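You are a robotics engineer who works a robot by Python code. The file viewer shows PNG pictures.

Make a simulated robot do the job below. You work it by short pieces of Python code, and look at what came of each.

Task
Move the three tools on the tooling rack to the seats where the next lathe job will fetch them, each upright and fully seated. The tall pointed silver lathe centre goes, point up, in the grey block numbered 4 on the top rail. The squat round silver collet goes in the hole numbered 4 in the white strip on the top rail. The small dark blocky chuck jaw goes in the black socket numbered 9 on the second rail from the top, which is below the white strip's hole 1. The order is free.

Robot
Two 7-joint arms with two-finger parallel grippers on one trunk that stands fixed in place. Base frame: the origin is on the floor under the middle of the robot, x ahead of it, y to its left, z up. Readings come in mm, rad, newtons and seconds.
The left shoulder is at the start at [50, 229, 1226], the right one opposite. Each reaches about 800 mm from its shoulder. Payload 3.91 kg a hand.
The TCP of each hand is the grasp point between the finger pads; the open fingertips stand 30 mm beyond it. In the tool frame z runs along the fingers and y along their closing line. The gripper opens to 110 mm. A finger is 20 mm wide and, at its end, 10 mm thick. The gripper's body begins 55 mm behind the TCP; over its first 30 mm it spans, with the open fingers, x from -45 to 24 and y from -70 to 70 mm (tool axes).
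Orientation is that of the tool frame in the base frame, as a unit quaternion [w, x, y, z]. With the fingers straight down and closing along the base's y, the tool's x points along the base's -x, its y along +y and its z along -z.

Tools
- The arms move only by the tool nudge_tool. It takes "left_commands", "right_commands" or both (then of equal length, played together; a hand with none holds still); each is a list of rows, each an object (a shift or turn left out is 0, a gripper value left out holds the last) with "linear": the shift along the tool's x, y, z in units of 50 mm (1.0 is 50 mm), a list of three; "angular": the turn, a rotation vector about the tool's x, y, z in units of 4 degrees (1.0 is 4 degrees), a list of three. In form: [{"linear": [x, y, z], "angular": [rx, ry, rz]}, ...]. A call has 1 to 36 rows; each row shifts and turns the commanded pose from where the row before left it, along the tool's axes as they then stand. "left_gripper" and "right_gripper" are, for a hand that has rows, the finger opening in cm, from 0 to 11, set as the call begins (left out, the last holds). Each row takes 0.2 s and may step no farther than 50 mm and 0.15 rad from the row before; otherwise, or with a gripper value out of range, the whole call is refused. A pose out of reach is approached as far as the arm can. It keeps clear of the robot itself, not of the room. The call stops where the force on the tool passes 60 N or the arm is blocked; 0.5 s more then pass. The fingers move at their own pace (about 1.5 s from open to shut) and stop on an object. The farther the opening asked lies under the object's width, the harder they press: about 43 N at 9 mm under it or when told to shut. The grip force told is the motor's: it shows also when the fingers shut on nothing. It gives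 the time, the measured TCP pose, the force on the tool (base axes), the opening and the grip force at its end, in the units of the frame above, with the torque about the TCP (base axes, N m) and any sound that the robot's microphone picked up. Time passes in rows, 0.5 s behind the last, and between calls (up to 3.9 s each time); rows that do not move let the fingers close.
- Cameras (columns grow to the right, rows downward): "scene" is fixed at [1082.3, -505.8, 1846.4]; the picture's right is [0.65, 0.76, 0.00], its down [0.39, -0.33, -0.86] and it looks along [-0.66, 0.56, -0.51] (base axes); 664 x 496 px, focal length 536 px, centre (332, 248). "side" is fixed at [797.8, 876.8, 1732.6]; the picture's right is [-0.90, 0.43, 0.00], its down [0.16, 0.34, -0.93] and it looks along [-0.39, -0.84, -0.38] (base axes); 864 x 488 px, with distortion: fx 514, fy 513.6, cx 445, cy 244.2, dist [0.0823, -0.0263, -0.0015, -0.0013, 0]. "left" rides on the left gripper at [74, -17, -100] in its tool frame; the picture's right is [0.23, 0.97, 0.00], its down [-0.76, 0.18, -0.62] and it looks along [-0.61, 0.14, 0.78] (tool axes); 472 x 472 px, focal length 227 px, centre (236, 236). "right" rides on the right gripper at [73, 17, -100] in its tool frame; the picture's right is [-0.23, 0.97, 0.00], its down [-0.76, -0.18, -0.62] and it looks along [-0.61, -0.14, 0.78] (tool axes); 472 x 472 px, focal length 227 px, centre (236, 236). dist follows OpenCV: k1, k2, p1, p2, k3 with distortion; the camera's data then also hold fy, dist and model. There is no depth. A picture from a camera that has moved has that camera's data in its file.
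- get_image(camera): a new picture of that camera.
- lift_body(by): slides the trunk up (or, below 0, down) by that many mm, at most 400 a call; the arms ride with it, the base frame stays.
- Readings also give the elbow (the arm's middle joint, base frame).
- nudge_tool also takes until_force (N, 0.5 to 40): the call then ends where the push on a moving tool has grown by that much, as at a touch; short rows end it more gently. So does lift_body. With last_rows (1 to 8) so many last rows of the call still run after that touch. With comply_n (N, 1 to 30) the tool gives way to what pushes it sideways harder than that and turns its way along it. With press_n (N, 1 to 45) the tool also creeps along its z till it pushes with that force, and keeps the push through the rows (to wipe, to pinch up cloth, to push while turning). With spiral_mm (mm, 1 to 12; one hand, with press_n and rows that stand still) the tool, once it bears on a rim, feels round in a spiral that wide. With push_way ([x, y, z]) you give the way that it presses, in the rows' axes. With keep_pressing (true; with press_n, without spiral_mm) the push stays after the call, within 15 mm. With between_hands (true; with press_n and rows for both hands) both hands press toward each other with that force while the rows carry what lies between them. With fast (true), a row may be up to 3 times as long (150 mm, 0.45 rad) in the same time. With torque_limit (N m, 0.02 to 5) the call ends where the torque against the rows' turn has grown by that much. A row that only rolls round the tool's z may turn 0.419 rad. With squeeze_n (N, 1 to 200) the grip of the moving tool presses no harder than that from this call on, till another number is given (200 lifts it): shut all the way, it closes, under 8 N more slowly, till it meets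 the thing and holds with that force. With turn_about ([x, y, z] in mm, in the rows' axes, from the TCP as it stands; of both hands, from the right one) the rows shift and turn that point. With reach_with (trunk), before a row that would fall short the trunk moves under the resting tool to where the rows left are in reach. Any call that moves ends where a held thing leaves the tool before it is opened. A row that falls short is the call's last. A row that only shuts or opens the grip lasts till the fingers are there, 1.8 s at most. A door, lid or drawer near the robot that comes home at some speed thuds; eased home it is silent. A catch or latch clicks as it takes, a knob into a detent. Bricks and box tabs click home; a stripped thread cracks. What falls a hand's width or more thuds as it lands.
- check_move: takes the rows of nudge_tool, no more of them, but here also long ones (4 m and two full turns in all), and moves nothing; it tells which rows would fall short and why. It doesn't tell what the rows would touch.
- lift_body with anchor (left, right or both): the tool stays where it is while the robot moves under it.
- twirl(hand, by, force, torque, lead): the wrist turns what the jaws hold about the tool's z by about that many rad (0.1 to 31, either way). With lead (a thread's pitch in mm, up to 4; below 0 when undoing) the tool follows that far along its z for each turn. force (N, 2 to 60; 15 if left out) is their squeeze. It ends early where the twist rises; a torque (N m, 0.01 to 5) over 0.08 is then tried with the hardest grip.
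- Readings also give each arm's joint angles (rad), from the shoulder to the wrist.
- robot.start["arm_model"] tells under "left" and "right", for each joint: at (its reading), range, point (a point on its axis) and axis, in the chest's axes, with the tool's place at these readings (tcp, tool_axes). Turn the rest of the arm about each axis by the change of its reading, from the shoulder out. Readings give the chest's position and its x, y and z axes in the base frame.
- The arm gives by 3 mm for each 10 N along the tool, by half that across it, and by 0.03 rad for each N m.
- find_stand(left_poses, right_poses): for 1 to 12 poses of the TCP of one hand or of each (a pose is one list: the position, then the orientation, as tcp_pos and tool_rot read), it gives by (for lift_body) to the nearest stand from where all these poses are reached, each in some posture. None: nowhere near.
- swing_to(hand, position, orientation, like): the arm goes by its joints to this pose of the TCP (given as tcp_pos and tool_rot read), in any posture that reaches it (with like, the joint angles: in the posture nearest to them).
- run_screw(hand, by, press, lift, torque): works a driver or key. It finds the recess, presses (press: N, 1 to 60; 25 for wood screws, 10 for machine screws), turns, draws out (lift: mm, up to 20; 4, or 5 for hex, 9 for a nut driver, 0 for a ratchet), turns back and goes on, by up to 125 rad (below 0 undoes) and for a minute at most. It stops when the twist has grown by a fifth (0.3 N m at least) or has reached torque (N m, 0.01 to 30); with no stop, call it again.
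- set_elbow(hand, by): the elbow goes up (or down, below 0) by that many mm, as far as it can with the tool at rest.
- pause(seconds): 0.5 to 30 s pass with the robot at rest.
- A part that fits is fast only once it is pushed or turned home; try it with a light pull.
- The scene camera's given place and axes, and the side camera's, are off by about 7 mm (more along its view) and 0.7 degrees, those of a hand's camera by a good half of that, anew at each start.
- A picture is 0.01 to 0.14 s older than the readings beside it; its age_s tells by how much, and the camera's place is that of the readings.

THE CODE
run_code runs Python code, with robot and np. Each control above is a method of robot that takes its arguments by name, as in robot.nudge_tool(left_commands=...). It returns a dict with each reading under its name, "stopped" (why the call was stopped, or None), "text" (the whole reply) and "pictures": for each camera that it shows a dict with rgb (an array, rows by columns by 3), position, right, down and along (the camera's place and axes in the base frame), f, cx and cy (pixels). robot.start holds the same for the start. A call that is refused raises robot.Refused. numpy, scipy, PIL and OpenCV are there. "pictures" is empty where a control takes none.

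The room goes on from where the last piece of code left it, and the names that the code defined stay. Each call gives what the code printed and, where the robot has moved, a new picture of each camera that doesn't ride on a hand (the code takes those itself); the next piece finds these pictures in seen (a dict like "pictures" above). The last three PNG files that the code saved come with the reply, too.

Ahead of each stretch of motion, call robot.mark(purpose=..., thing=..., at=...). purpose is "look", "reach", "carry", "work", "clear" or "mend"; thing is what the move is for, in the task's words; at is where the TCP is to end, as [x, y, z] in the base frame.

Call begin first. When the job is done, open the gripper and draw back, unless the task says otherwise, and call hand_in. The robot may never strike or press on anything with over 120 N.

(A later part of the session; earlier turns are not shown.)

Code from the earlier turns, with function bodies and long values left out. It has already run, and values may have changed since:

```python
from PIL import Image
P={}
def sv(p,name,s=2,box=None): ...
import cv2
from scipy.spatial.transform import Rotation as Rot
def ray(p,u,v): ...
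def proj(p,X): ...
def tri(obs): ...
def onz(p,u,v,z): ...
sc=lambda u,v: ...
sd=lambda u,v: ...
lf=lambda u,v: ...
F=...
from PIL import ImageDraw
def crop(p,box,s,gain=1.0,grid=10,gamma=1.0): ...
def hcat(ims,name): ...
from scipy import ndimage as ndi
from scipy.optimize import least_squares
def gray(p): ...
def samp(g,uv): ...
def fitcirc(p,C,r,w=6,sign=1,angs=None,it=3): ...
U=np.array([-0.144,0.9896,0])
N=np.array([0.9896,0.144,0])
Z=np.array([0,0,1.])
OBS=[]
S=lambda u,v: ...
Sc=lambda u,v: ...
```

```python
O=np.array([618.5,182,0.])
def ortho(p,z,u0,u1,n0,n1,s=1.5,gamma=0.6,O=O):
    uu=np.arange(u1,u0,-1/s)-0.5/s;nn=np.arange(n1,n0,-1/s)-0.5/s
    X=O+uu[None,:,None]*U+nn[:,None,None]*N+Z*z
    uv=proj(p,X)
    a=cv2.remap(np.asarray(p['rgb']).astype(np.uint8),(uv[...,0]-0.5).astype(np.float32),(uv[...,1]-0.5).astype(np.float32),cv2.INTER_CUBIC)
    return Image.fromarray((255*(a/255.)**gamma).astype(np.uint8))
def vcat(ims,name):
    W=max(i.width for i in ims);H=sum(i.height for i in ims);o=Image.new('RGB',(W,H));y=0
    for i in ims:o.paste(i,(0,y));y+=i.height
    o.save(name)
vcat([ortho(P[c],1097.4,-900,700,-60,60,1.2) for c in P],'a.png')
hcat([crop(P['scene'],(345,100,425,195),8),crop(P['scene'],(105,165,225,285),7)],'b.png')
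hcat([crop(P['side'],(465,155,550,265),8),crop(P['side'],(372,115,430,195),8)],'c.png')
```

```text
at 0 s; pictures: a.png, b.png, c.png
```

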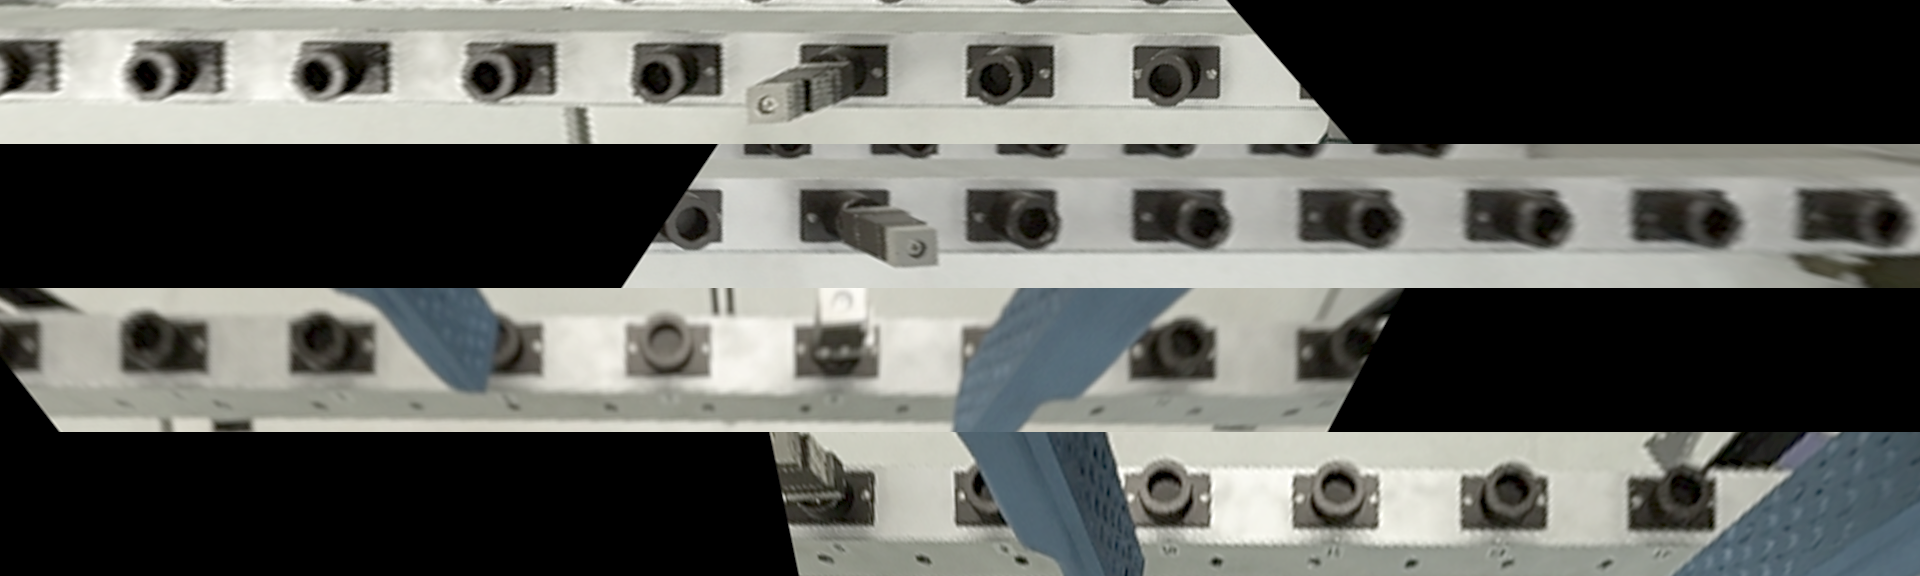

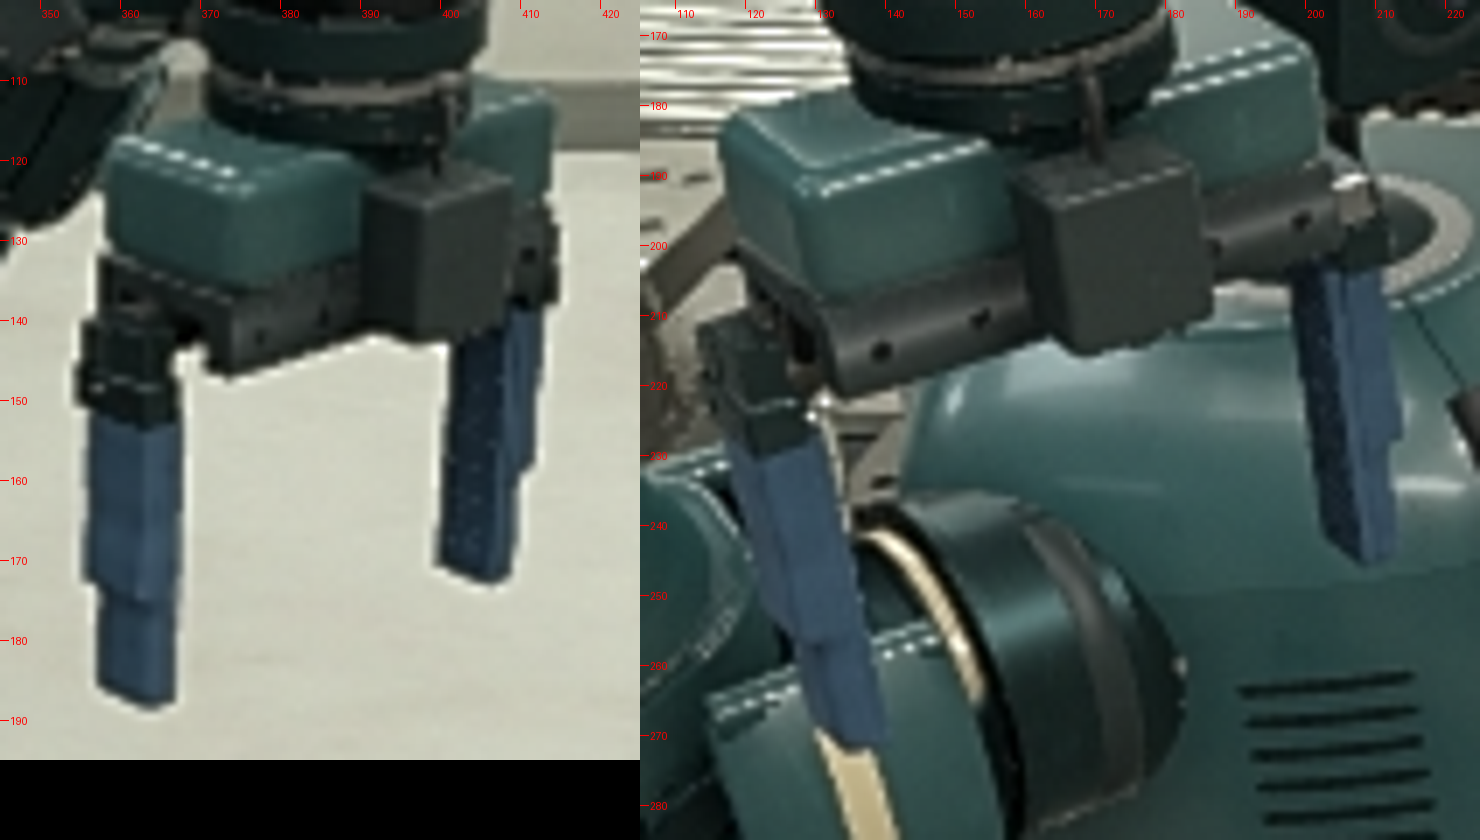

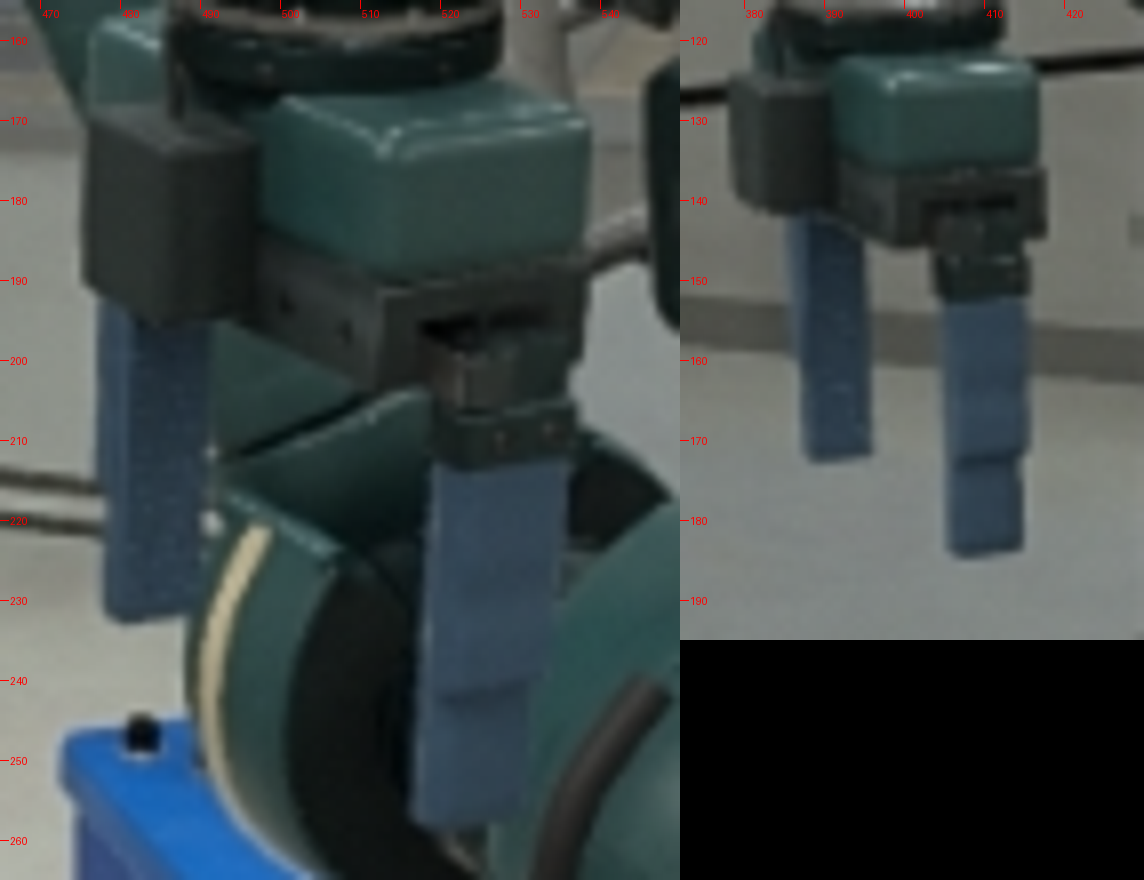

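```python
def quatR(q): return Rot.from_quat([q[1],q[2],q[3],q[0]]).as_matrix()
def Rquat(R):
    q=Rot.from_matrix(R).as_quat();return [float(q[3]),float(q[0]),float(q[1]),float(q[2])]
PIC={c:(c,P[c]) for c in P}
scr={'scene':[(7,-1,710,72),(8,-1,877,72),(9,-1,1044,73),(10,-1,1210,73),(10,1,1139,73)],
'side':[(8,1,811,217),(9,1,978,217),(10,1,1145,217),(11,1,1310,217),(12,1,1478,217)],
'left':[(7,1,633,350),(7,-1,705,350),(8,1,802,352),(8,-1,872,352),(6,-1,536,349),(9,1,969,352),(10,1,1135,353)],
'right':[(8,-1,868,495),(9,1,962,496),(10,1,1132,497),(10,-1,1204,497),(11,1,1301,499),(11,-1,1373,499),(12,1,1469,500),(12,-1,1541,500)]}
OB=[(c,f,np.array(uv),0.3) for c,f,uv in OBS if not (c=='scene' and f==('h',5))]
for i,c in enumerate(P):
    for k,s,px,py in scr[c]:
        X=O+U*(700-px/1.2)+N*(60-(py-144*i)/1.2)+Z*1097.4
        OB.append((c,('scr',k,s),proj(P[c],X),0.5))
OB+=[('scene',('tip',),np.array([420+298/6,140+59/6]),0.6),('side',('tip',),np.array([310+207/6,155+57/6]),0.6),
('scene',('collet',),np.array([330+(1083-765)/9,280+356/9]),0.5),('side',('collet',),np.array([260+314/9,210+175/9]),0.6),
('scene',('jaw',),np.array(Sc(1108,258)[1:]),0.5),('side',('jaw',),np.array(S(370,236)[1:]),0.5),('left',('jaw',),np.array(lf(1110,535)[1:]),0.6)]
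KN={}
st=robot.start
for h,c,l,uv in [('left','scene',(-10,-65,30),(364,189)),('left','scene',(-10,55,30),(406.75,173.4)),('right','scene',(-10,-65,30),(136.4,272.9)),('right','scene',(-10,55,30),(209,246.4)),
 ('left','side',(-10,-55,30),(480.6,233.1)),('left','side',(-10,65,30),(519.5,259.4)),('right','side',(-10,-55,30),(388.75,173)),('right','side',(-10,65,30),(406.75,184.9))]:
    m=st['arm_model'][h]
    X=np.array(m['tcp'])+[0,0,1226]+quatR(st[h+'_tool_rot'])@np.array(l,float)
    KN[('f',h,l)]=X;OB.append((c,('f',h,l),np.array(uv),0.6));print(h,c,proj(P[c],X)-uv)
def corr(p,q):
    R=np.stack([p['right'],p['down'],p['along']],1).astype(float)
    u_,_,v_=np.linalg.svd(R);R=u_@v_
    R2=R@Rot.from_rotvec(q[3:]).as_matrix();o=dict(p)
    o['position']=np.array(p['position'])+R@q[:3];o['right'],o['down'],o['along']=R2.T;return o
CAMS=['scene','side','left','right']
def bundle(verbose=True):
    global CQ,PT,PC
    feats=[f for f in dict.fromkeys(o[1] for o in OB) if f not in KN]
    X0=[]
    z0={'h':1348,'b':1363,'scr':1098}
    keep=[]
    for f in feats:
        ob=[(PIC[o[0]][1],*o[2]) for o in OB if o[1]==f]
        if f[0] in z0: X0.append(onz(*ob[0],z0[f[0]]));keep.append(f)
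        elif len(ob)>1: X0.append(tri(ob)[0]);keep.append(f)
    feats=keep;hp=[k for k in PIC if PIC[k][0] in('left','right')]
    n1=24+6*len(hp)
    x0=np.r_[np.zeros(n1),np.ravel(X0)]
    def unpack(x):
        cq={c:x[6*i:6*i+6]*[1,1,1,.001,.001,.001] for i,c in enumerate(CAMS)}
        pc={k:corr(v[1],cq[v[0]]+(x[24+6*hp.index(k):30+6*hp.index(k)]*[1,1,1,.001,.001,.001] if k in hp else 0)) for k,v in PIC.items()}
        pt=dict(zip(feats,x[n1:].reshape(-1,3)));pt.update(KN);return cq,pc,pt
    def res(x):
        cq,pc,pt=unpack(x)
        r=[(proj(pc[k],pt[f])-uv)/s for k,f,uv,s in OB if f in pt]
        r+=[x[0:6]/[5,5,9,8,8,8],x[6:12]/[5,5,9,8,8,8],x[12:18]/[3,3,5,5,5,5],x[18:24]/[3,3,5,5,5,5],x[24:n1]/np.tile([.6,.6,.6,1.5,1.5,1.5],len(hp))]
        for t in z0:
            zz=np.array([pt[f][2] for f in feats if f[0]==t]);r.append((zz-zz.mean())/0.2)
        A=np.array([pt[f] for f in feats if f[0] in z0]);c=np.polyfit(A[:,1],A[:,0],1);r.append((A[:,0]-np.polyval(c,A[:,1]))/0.7)
        return np.concatenate(r)
    s=least_squares(res,x0,loss='soft_l1',f_scale=2)
    CQ,PC,PT=unpack(s.x)
    if verbose:
        print('cost',s.cost,len(s.fun)-len(x0))
        for i,c in enumerate(CAMS):print(c,s.x[6*i:6*i+6])
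        cov=np.linalg.pinv(s.jac.T@s.jac);sg=np.sqrt(np.diag(cov))[n1:].reshape(-1,3)
        for f,e in zip(feats,sg):print(f,PT[f],e,[(k,(proj(PC[k],PT[f])-uv).round(1).tolist()) for k,ff,uv,_ in OB if ff==f])
        A=np.array([PT[f] for f in feats if f[0] in z0]);print('line',np.polyfit(A[:,1],A[:,0],1).tolist())
bundle()
```

```text
left scene [ 1.61 -4.13]
left scene [ 1.04 -3.82]
right scene [ 0.93 -5.05]
right scene [ 1.35 -5.09]
left side [ 2.42 -0.3 ]
left side [ 3.18 -0.33]
right side [ 2.08 -1.44]
right side [ 2.36 -1.19]
cost 19.167927409069403 82
scene [ -1.56 -10.95  -1.8   -3.06   4.22  -3.93]
side [ 2.74 -2.48 -3.74 -1.39  1.3   9.3 ]
left [ 0.36  0.24 -5.05 -0.27 -1.61 -2.83]
right [-0.45  1.31 -1.32 -2.24  1.31 -2.85]
('h', 1) [ 645.4    19.68 1353.33] [0.98 1.01 0.79] [('scene', [-0.1, 0.0]), ('side', [0.3, 0.0])]
('h', 3) [ 672.56 -176.5  1353.28] [1.13 1.03 0.83] [('scene', [-0.1, -0.2])]
('h', 4) [ 687.52 -280.86 1353.35] [1.15 0.98 0.82] [('scene', [-0.0, 0.1]), ('side', [0.3, 0.0])]
('h', 5) [ 702.19 -386.68 1353.31] [1.3  3.16 0.83] [('side', [0.0, -0.0])]
('h', 6) [ 717.01 -489.86 1353.31] [1.43 3.78 0.84] [('side', [0.0, -0.0])]
('h', 7) [ 731.18 -588.56 1353.31] [1.56 4.47 0.84] [('side', [0.0, -0.0])]
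('h', 8) [ 744.92 -686.52 1353.33] [1.72 5.3  0.84] [('side', [-0.1, 0.1])]
('b', 5) [ 600.26  311.84 1369.7 ] [0.99 1.15 0.81] [('scene', [0.2, -0.0]), ('side', [-0.1, -0.0])]
('b', 4) [ 580.16  456.3  1369.73] [1.08 1.29 0.83] [('scene', [0.2, 0.0]), ('side', [-0.0, -0.0])]
('b', 3) [ 561.01  593.52 1369.78] [1.21 1.51 0.85] [('scene', [-0.1, 0.2]), ('side', [0.0, 0.0]), ('left', [-0.0, -0.0])]
('b', 2) [ 540.51  736.86 1369.72] [1.64 3.03 0.85] [('scene', [-0.0, -0.0])]
('b', 1) [ 520.4   878.68 1369.71] [1.88 3.94 0.85] [('scene', [-0.1, -0.2])]
('scr', 7, -1) [ 604.46  292.76 1106.29] [1.13 1.48 1.11] [('scene', [-0.2, 0.2]), ('left', [0.2, -0.1])]
('scr', 8, -1) [ 624.26  155.05 1106.26] [1.06 1.22 1.11] [('scene', [-0.2, 0.1]), ('left', [-0.3, 0.2]), ('right', [0.4, -0.2])]
('scr', 9, -1) [ 643.73   17.44 1106.29] [1.11 1.38 1.11] [('scene', [0.1, 0.1])]
('scr', 10, -1) [ 663.44 -119.25 1106.28] [1.14 1.06 1.11] [('scene', [0.3, 0.0]), ('right', [-0.3, -0.1])]
('scr', 10, 1) [ 654.85  -60.31 1106.27] [1.08 1.   1.1 ] [('scene', [0.3, -0.1]), ('side', [-0.2, 0.1]), ('left', [-0.3, -0.1]), ('right', [-0.1, -0.1])]
('scr', 8, 1) [ 615.77  213.5  1106.25] [1.08 1.27 1.11] [('side', [0.1, -0.3]), ('left', [0.2, 0.3])]
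('scr', 9, 1) [ 635.21   77.24 1106.3 ] [1.06 1.15 1.11] [('side', [0.1, 0.1]), ('left', [0.3, 0.0]), ('right', [-0.4, 0.1])]
('scr', 11, 1) [ 674.34 -197.25 1106.27] [1.24 1.62 1.11] [('side', [-0.5, -0.0]), ('right', [0.2, 0.0])]
('scr', 12, 1) [ 694.03 -334.4  1106.29] [1.39 2.1  1.11] [('side', [-0.5, 0.3]), ('right', [0.1, 0.1])]
('scr', 7, 1) [ 595.97  351.   1106.28] [1.19 1.72 1.11] [('left', [0.0, -0.0])]
('scr', 6, -1) [ 584.68  429.98 1106.28] [1.24 1.83 1.11] [('left', [0.0, -0.2])]
('scr', 11, -1) [ 683.23 -256.25 1106.27] [1.33 1.98 1.11] [('right', [0.0, 0.1])]
('scr', 12, -1) [ 702.94 -393.14 1106.27] [1.52 2.63 1.11] [('right', [0.0, 0.1])]
('tip',) [ 617.26  171.89 1565.02] [1.19 1.69 1.04] [('scene', [0.0, 0.0]), ('side', [0.0, -0.0])]
('collet',) [ 659.49  -81.62 1388.59] [1.21 1.29 1.07] [('scene', [-0.0, -0.1]), ('side', [-0.1, 0.1])]
('jaw',) [ 618.88  189.18 1159.89] [1.14 1.14 1.18] [('scene', [0.1, -0.1]), ('side', [-0.0, 0.0]), ('left', [-0.1, -0.1])]
line [-0.14389145651312057, 646.4504528505047]
at 0 s; pictures: none, as the robot has not moved
```

```python
from scipy.spatial.transform import Slerp
from scipy.interpolate import PchipInterpolator
yaw=np.arctan(0.1439);N=np.array([np.cos(yaw),np.sin(yaw),0]);U=np.array([-np.sin(yaw),np.cos(yaw),0])
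def Rt(tilt,dyaw=0):
    t=np.radians(tilt);z=N*np.cos(t)-Z*np.sin(t);return Rot.from_euler('z',dyaw,degrees=True).as_matrix()@np.stack([np.cross(U,z),U,z],1)
LAST=robot.start
def pose(h,r=None):
    r=r or LAST;return np.array(r[h+'_tcp_pos'],float),quatR(r[h+'_tool_rot'])
def torows(p,R,seq):
    rows=[]
    for p2,R2 in seq:
        rows.append({'linear':(R.T@(p2-p)/50).tolist(),'angular':(Rot.from_matrix(R.T@R2).as_rotvec()/np.radians(4)).tolist()});p,R=p2,R2
    return rows
def path(p,R,wps,step=30,astep=0.11,blend=25):
    ps=np.array([p]+[w[0] for w in wps],float);Rs=Rot.from_matrix([R]+[w[1] for w in wps])
    d=np.maximum(np.linalg.norm(np.diff(ps,axis=0),axis=1)/step,(Rs[:-1].inv()*Rs[1:]).magnitude()/astep)+1e-6
    s=np.r_[0,np.cumsum(d)];L=s[-1];n=max(2,int(np.ceil(L+1.5)))
    w=np.minimum(1,np.minimum(np.arange(n)+1,n-np.arange(n))/2.5);t=np.clip(np.cumsum(w)/w.sum()*L,0,L)
    f=lambda x:np.stack([np.interp(x,s,ps[:,i]) for i in range(3)],-1)
    out=[];sl=Slerp(s,Rs)
    for x in t:
        b=min(blend/step,x,L-x);out.append((f(x+np.linspace(-b,b,21)).mean(0),sl(x).as_matrix()))
    return out
def show(r,h):
    p,R=pose(h,r)
    print('t',r['time_s'],'stop',r['stopped'],'pos',p,'tilt',round(np.degrees(np.arcsin(-R[2,2])),2),'yaw',round(np.degrees(np.arctan2(-R[0,1],R[1,1])),2),'roll',round(np.degrees(np.arcsin(R[2,1])),2),
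      'F',r[h+'_wrist_force'],'T',r[h+'_ft_torque'],'gap',r[h+'_finger_gap'],'grip',r[h+'_grip_force'],'\n  q',r[h+'_joint angles'],'elbow',r[h+'_elbow'],'chest',r['chest position'])
    ex=[l for l in r['text'].split('\n') if not l.startswith(('left_','right_','time_s','chest','trunk travel'))]
    if ex:print('  ',ex)
def go(h,wps,grip=None,step=30,astep=0.11,blend=25,hold=0,check=False,**kw):
    global LAST
    p,R=pose(h);rows=torows(p,R,path(p,R,wps,step,astep,blend))+[{'linear':[0,0,0]}]*hold
    a={h+'_commands':rows}
    if check: print(len(rows),robot.check_move(**a)['text']);return
    if grip is not None:a[h+'_gripper']=grip
    LAST=robot.nudge_tool(**a,**kw);show(LAST,h);return LAST
def still(h,n,grip=None,**kw):
    global LAST
    a={h+'_commands':[{'linear':[0,0,0]}]*n}
    if grip is not None:a[h+'_gripper']=grip
    LAST=robot.nudge_tool(**a,**kw);show(LAST,h);return LAST
def snap(c,key=None):
    p=robot.get_image(camera=c)['pictures'][c]
    if key:RAW[key]=(c,p)
    return corr(p,CQ[c])
RAW={}
Cg=np.array([618.5,171.6,1495.]);B4=PT[('b',4)].copy();RC=Rt(25)
W1=(Cg-N*135+Z*10,Rt(42))
go('left',[W1,(Cg-N*70+Z*10,RC),(Cg,RC),(Cg+Z*70,RC),(np.r_[B4[:2],1565],RC),(np.r_[B4[:2],1495],RC)],check=True)
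J=np.array([620,184,1143.]);J9=np.array([639.5,47.3,1143.]);K=np.array([659.5,-81.6,1380]);K4=np.array([687.5,-281,1380])
print(robot.find_stand(left_poses=[list(x)+Rquat(Rt(30)) for x in [J,J-N*120,J9,J9+Z*40,J9-N*120]],right_poses=[list(x)+Rquat(Rt(30)) for x in [K,K+Z*50,K4,K4+Z*50]])['text'])
go('right',[(K-N*110+Z*50,Rt(30)),(K,Rt(30)),(K+Z*50,Rt(30)),(K4+Z*50,Rt(30)),(K4,Rt(30))],check=True)
def camat(c,p,R):
    p0,R0=pose(c,robot.start);q=dict(PC[c]);T=R@R0.T
    q['position']=p+T@(q['position']-p0)
    for k in('right','down','along'):q[k]=T@q[k]
    return q
q=camat('left',*W1);print(proj(q,B4-N*32-Z*16),proj(q,PT[('b',5)]-N*32-Z*16),proj(q,PT[('tip',)]),proj(q,Cg))
```

```text
29 every row is in reach
by: 0.0
26 every row is in reach
[468.53 159.  ] [364.73 130.19] [210.81 289.91] [221.18 229.26]
at 0 s; pictures: scene, side
```

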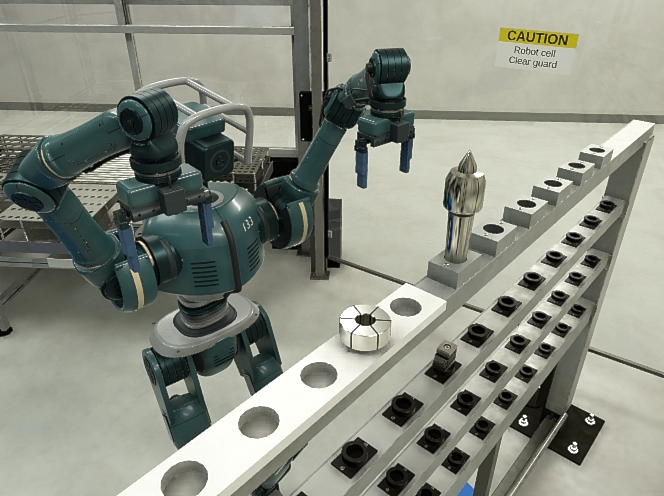

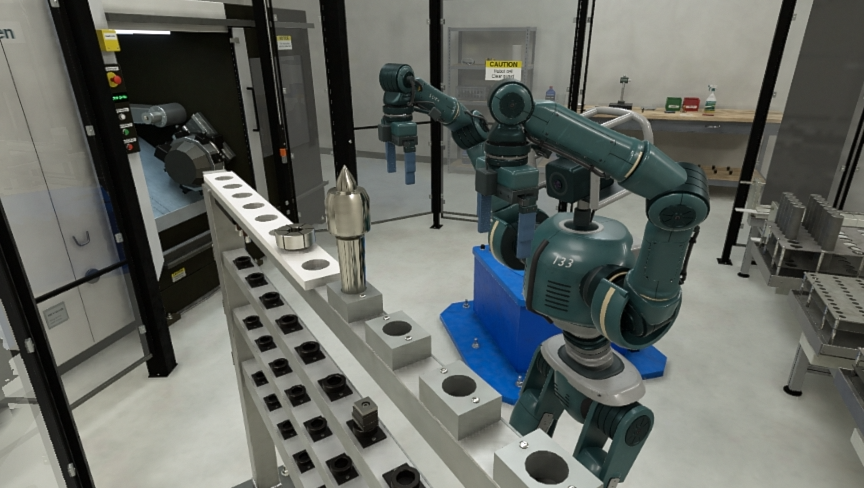

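```python
W1=(Cg-N*150+U*15+Z*5,Rt(44))
robot.mark(purpose='reach',thing='lathe centre',at=Cg.tolist())
go('left',[W1])
q=snap('left','L1');L1=LAST
def up(q,name,s=3,pts=(),gamma=0.8):
    im=crop(q,(0,0,472,472),s,grid=0,gamma=gamma);d=ImageDraw.Draw(im)
    for X in pts:
        u,v=proj(q,X)*s;d.ellipse([u-2,v-2,u+2,v+2],fill='red')
    im.rotate(180).save(name)
up(q,'a.png',pts=[v for k,v in PT.items() if k[0]!='f']+[Cg])
```

```text
t 2.3 stop None pos [ 469.3  163.6 1501.5] tilt 43.88 yaw 8.19 roll -0.37 F [-0.2, -0.4, -0.2] T [-0.03, 0.0, -0.02] gap 109.7 grip 0.0 
  q [2.74, 0.452, -1.909, 1.328, -1.278, 1.562, -2.231] elbow [169.5, 345.3, 1485.3] chest [0.0, -0.4, 1225.5]
   ["left joints allow a turn about the tool's z of: [0.698, -5.236]"]
at 2 s; pictures: scene, side, a.png
```

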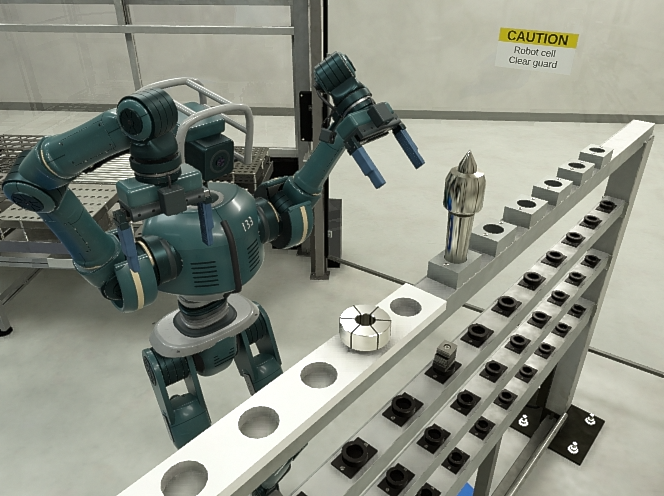

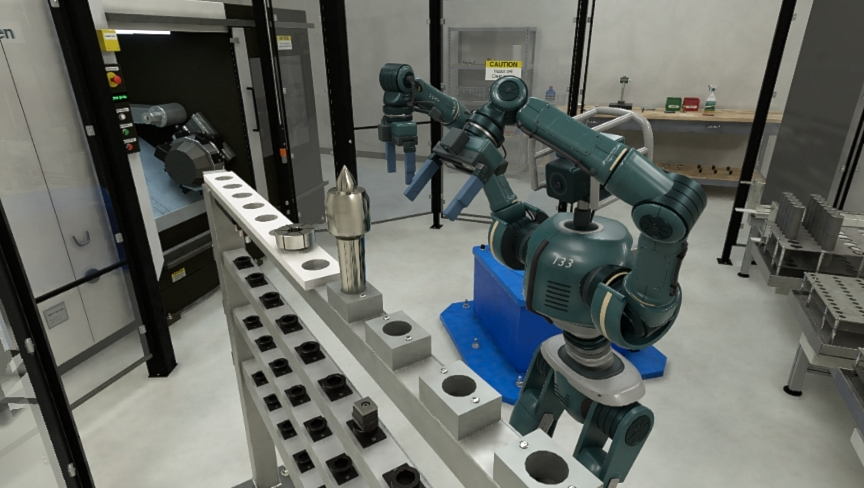

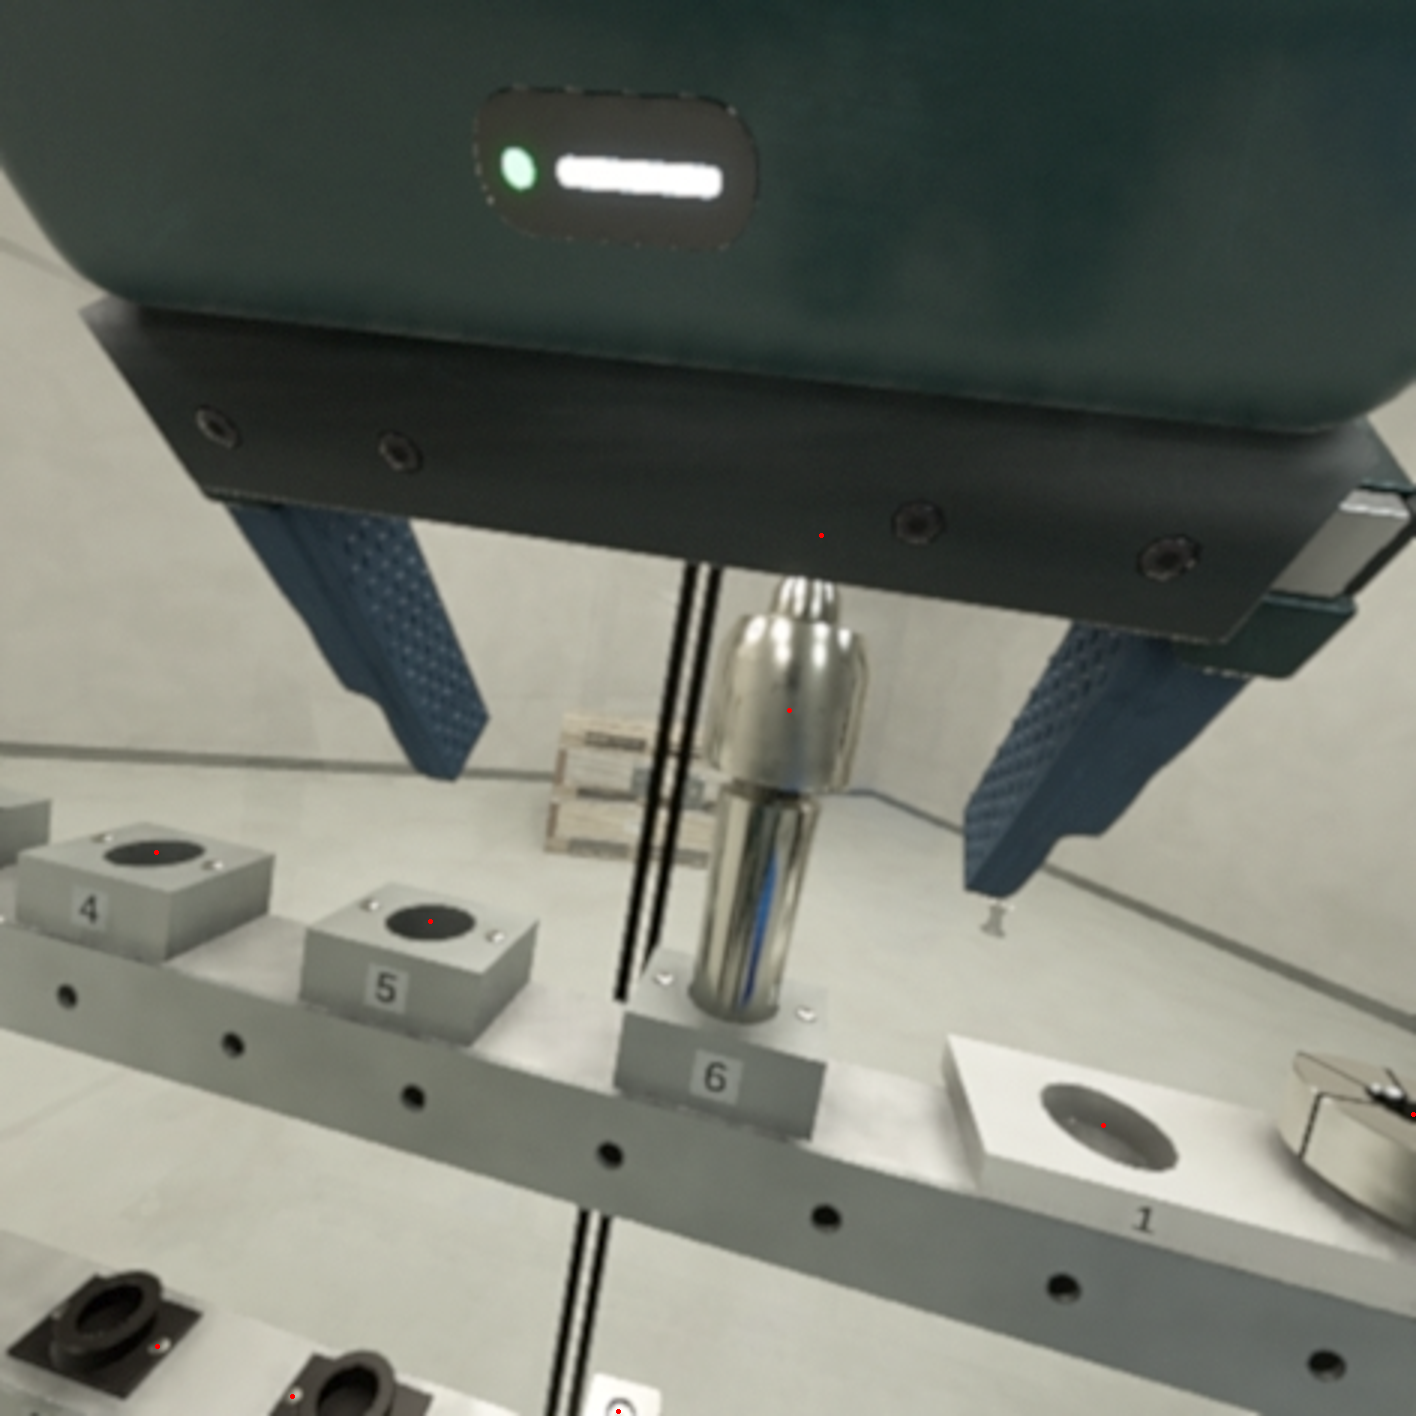

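```python
PIC['L1']=RAW['L1']
un=lambda u,v,s=3:np.array([472-u/s,472-v/s])
for f,r in [(('b',4),19.4),(('b',5),19.4),(('h',1),24.1)]:
    C,r,e=fitcirc(q,PT[f],r,w=6);print(f,C-PT[f],r,e);OB.append(('L1',f,proj(q,C),0.3))
OB+=[('L1',('scr',6,-1),un(160,1347),0.5),('L1',('scr',7,1),un(294,1395),0.5)]
b6=(onz(q,*un(665,978),1370.3)+onz(q,*un(807,1013),1370.3))/2;print('b6',b6,'b5',(onz(q,*un(371,906),1370.3)+onz(q,*un(495,936),1370.3))/2)
bundle(False)
for f in [('b',4),('b',5),('h',1),('h',4),('tip',),('collet',),('jaw',)]:print(f,PT[f])
q=PC['L1']
b6=(onz(q,*un(665,978),1370.3)+onz(q,*un(807,1013),1370.3))/2;print('b6',b6)
def circ(C,r,n=48): a=np.linspace(0,2*np.pi,n,endpoint=False);return np.array(C)+r*np.stack([np.cos(a),np.sin(a),0*a],1)
def over(p,box,s,pts,rot=False,gamma=0.8):
    im=crop(p,box,s,grid=0,gamma=gamma);d=ImageDraw.Draw(im)
    for u,v in (proj(p,np.vstack(pts))-box[:2])*s:d.ellipse([u-1,v-1,u+1,v+1],fill='red')
    return im.rotate(180) if rot else im
tip=PT[('tip',)];ax=lambda z:b6+(tip-b6)*(z-b6[2])/(tip[2]-b6[2])
pts=[circ(ax(1369.7),19.4),circ(ax(1470),32.8),circ(ax(1515),32.8),circ(ax(1533),26),[tip]]
hcat([over(PC['side'],(310,155,390,320),6,pts),over(PC['scene'],(420,140,500,300),6,pts),over(q,(170,110,260,300),5,pts,True)],'a.png')
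print(ax(1495))
```

```text
('b', 4) [-0.69 -0.9   0.  ] 18.364415259975182 0.5868553764538064
('b', 5) [-0.12 -0.43  0.  ] 18.620830794554866 0.3496040837460977
('h', 1) [ 2.13 -1.37  0.  ] 24.130918142057183 0.23337294614027515
b6 [ 621.23  172.21 1370.3 ] b5 [ 600.19  311.17 1370.3 ]
('b', 4) [ 580.11  456.28 1369.55]
('b', 5) [ 600.16  311.75 1369.54]
('h', 1) [ 645.39   19.28 1353.51]
('h', 4) [ 687.37 -281.05 1353.54]
('tip',) [ 617.14  171.7  1564.9 ]
('collet',) [ 659.37  -81.88 1388.65]
('jaw',) [ 618.82  189.05 1159.93]
b6 [ 620.23  172.41 1370.3 ]
[ 618.25  171.95 1495.  ]
at 2 s; pictures: a.png
```

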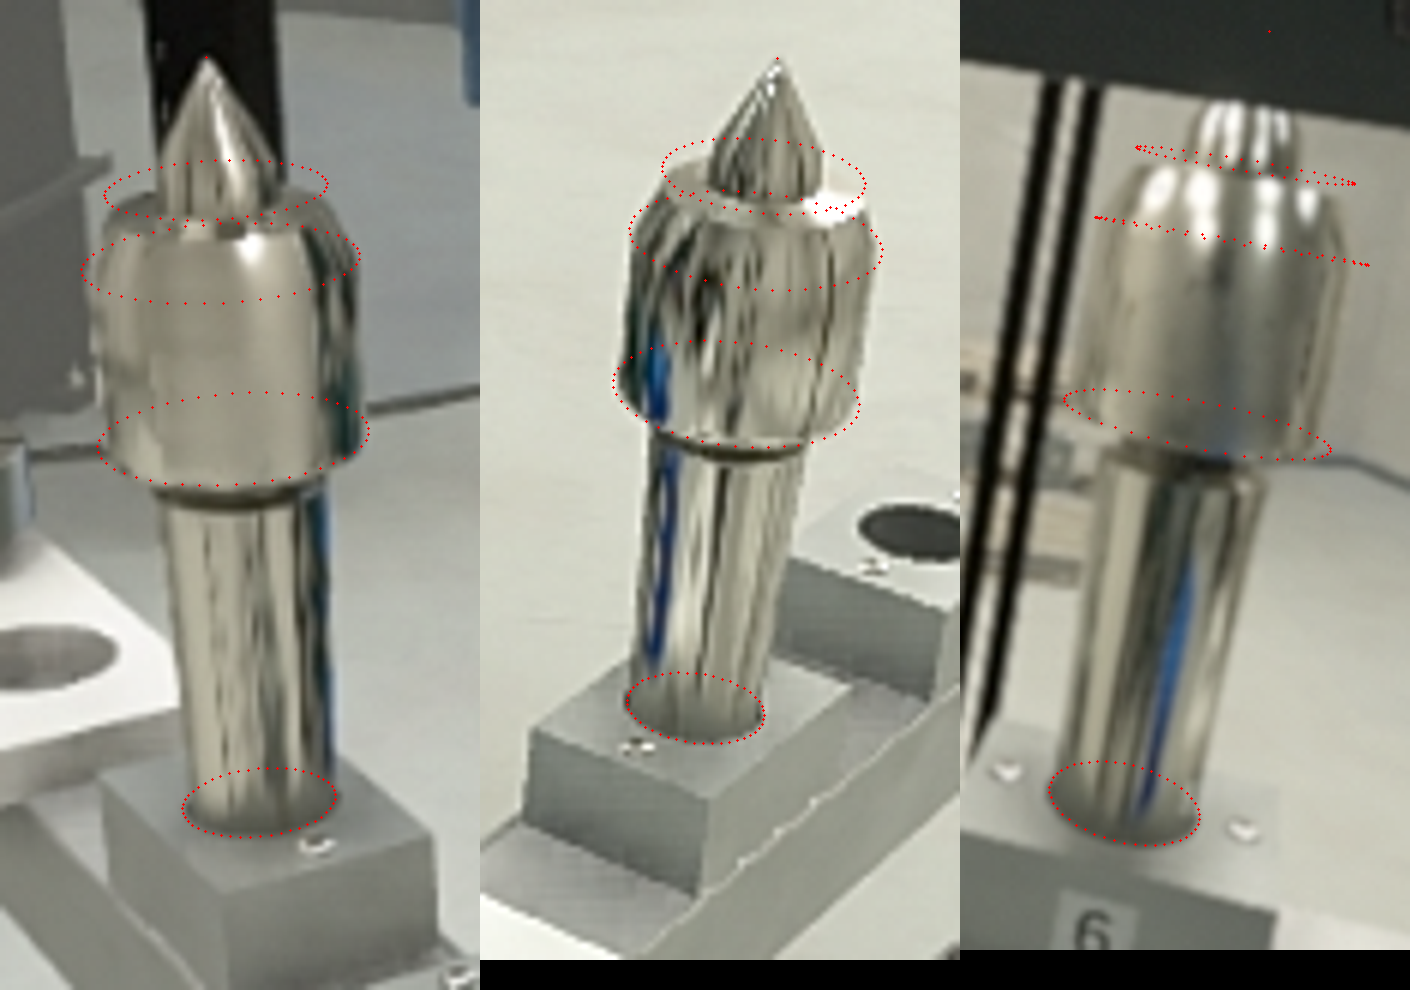

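```python
Cg=np.array([618.5,172.0,1491.]);B4=PT[('b',4)].copy()
robot.mark(purpose='reach',thing='lathe centre',at=Cg.tolist())
go('left',[(Cg-N*70+Z*6,Rt(30)),(Cg,RC)],step=25,hold=2)
q=snap('left');up(q,'a.png',2,pts=np.vstack([circ(ax(1470),32),[pose('left')[0]]]))
G0=LAST
```

```text
t 4.5 stop None pos [ 618.9  170.6 1490.1] tilt 25.1 yaw 8.29 roll 0.44 F [0.0, 0.1, -0.5] T [0.0, -0.05, -0.02] gap 109.7 grip 0.0 
  q [2.519, 0.36, -2.016, 1.152, -1.625, 1.136, -2.222] elbow [227.8, 322.8, 1459.1] chest [0.1, -0.3, 1226.2]
   ["left joints allow a turn about the tool's z of: [0.698, -5.236]"]
at 4 s; pictures: scene, side, a.png
```

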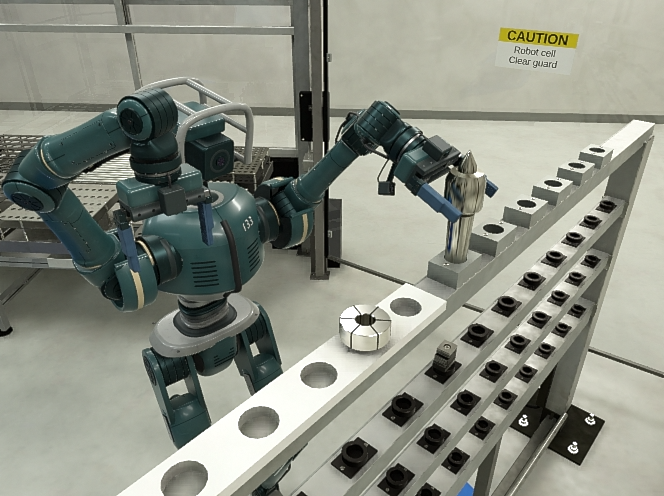

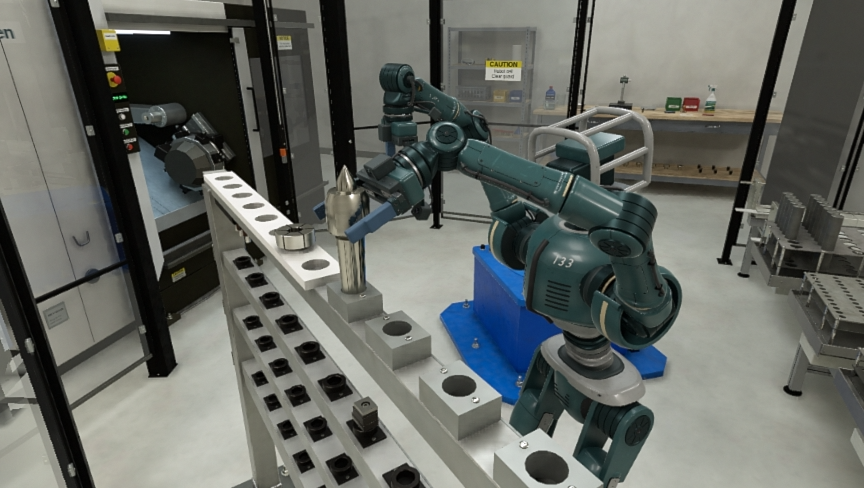

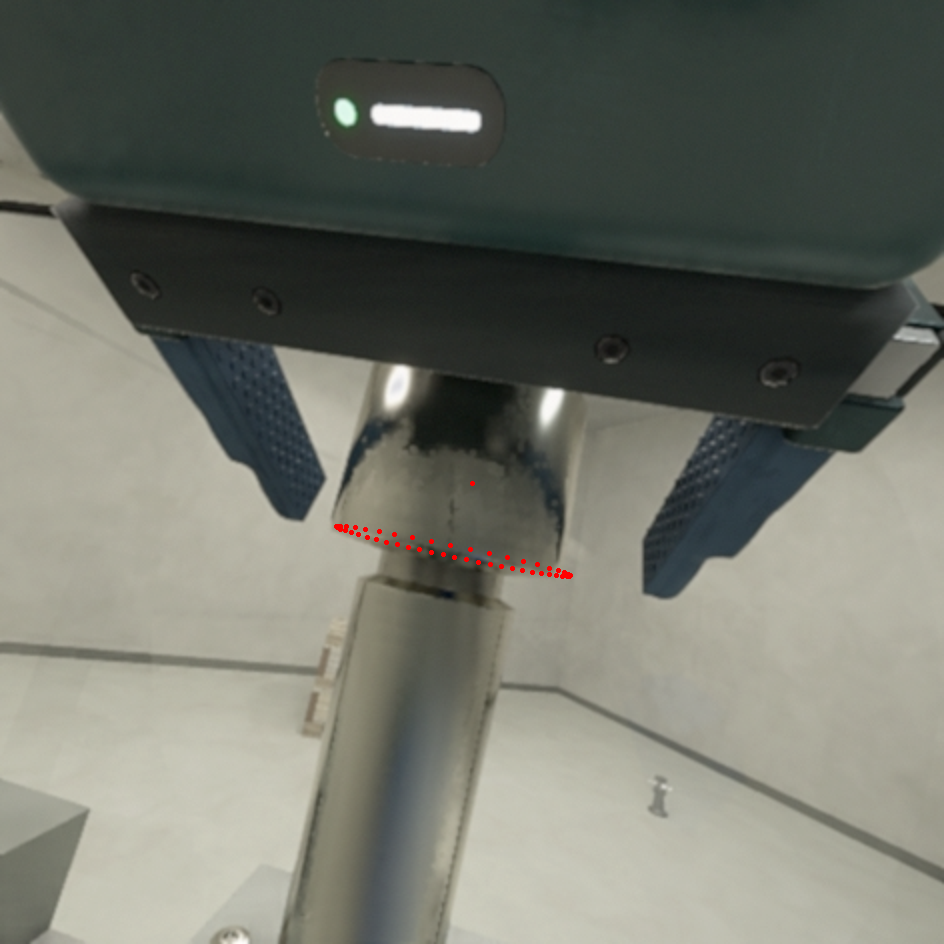

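```python
def onplane(p,uv,X0,n):
    o,d=ray(p,*uv);return o+d*((X0-o)@n)/(d@n)
p,R=pose('left')
for uv in [(303,520),(326,478),(644,592),(643,542)]:
    print(R.T@(onplane(q,un(*uv,2),p+R[:,2]*30,R[:,2])-p))
def cylmid(q,a,b,X0,n=None):
    o,d1=ray(q,*a);o,d2=ray(q,*b);h=lambda d:d/np.linalg.norm(d[:2]);d=h(d1)+h(d2)
    n=N if n is None else n
    X=o+d*((X0-o)@n)/(d@n);ang=np.arccos(h(d1)[:2]@h(d2)[:2])/2
    return X,2*np.sin(ang)*np.linalg.norm((X-o)[:2])
for a,b in [((331,520),(560,562)),((369,366),(588,395)),((360,582),(513,607)),((279,935),(451,935))]:
    X,w=cylmid(q,un(*a,2),un(*b,2),Cg);print(X,w,R.T@(X-p))
```

```text
[ 6.6  58.78 30.  ]
[-12.38  58.82  30.  ]
[  6.69 -56.49  30.  ]
[-11.53 -56.25  30.  ]
[ 618.13  174.55 1472.72] 62.831774380863095 [15.84  3.89  7.21]
[ 618.09  174.88 1521.84] 64.49817298052149 [-28.63   4.59 -13.62]
[ 618.21  174.03 1458.16] 41.44804938340373 [29.02  3.25 13.39]
[ 618.27  173.63 1380.09] 38.7163197230732 [99.72  2.25 46.51]
at 4 s; pictures: none, as the robot has not moved
```

```python
LAST=robot.nudge_tool(left_commands=[{'linear':[0,2.6/50,0]}]+[{'linear':[0,0,0]}]*5,left_gripper=0);show(LAST,'left');G1=LAST
q=snap('left');qG=q;up(q,'a.png',2)
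s1=snap('side');s2=snap('scene')
hcat([over(s1,(300,150,420,320),6,pts),over(s2,(400,130,510,300),6,pts)],'b.png')
```

```text
t 5.9 stop None pos [ 618.4  174.4 1489.9] tilt 24.95 yaw 8.14 roll 0.39 F [0.8, -2.1, -0.4] T [-0.01, 0.02, 0.06] gap 63.3 grip 42.3 
  q [2.52, 0.372, -2.016, 1.164, -1.628, 1.133, -2.222] elbow [229.8, 324.9, 1461.2] chest [0.2, -0.7, 1226.2]
   ["left joints allow a turn about the tool's z of: [0.698, -5.236]"]
at 6 s; pictures: scene, side, a.png, b.png
```

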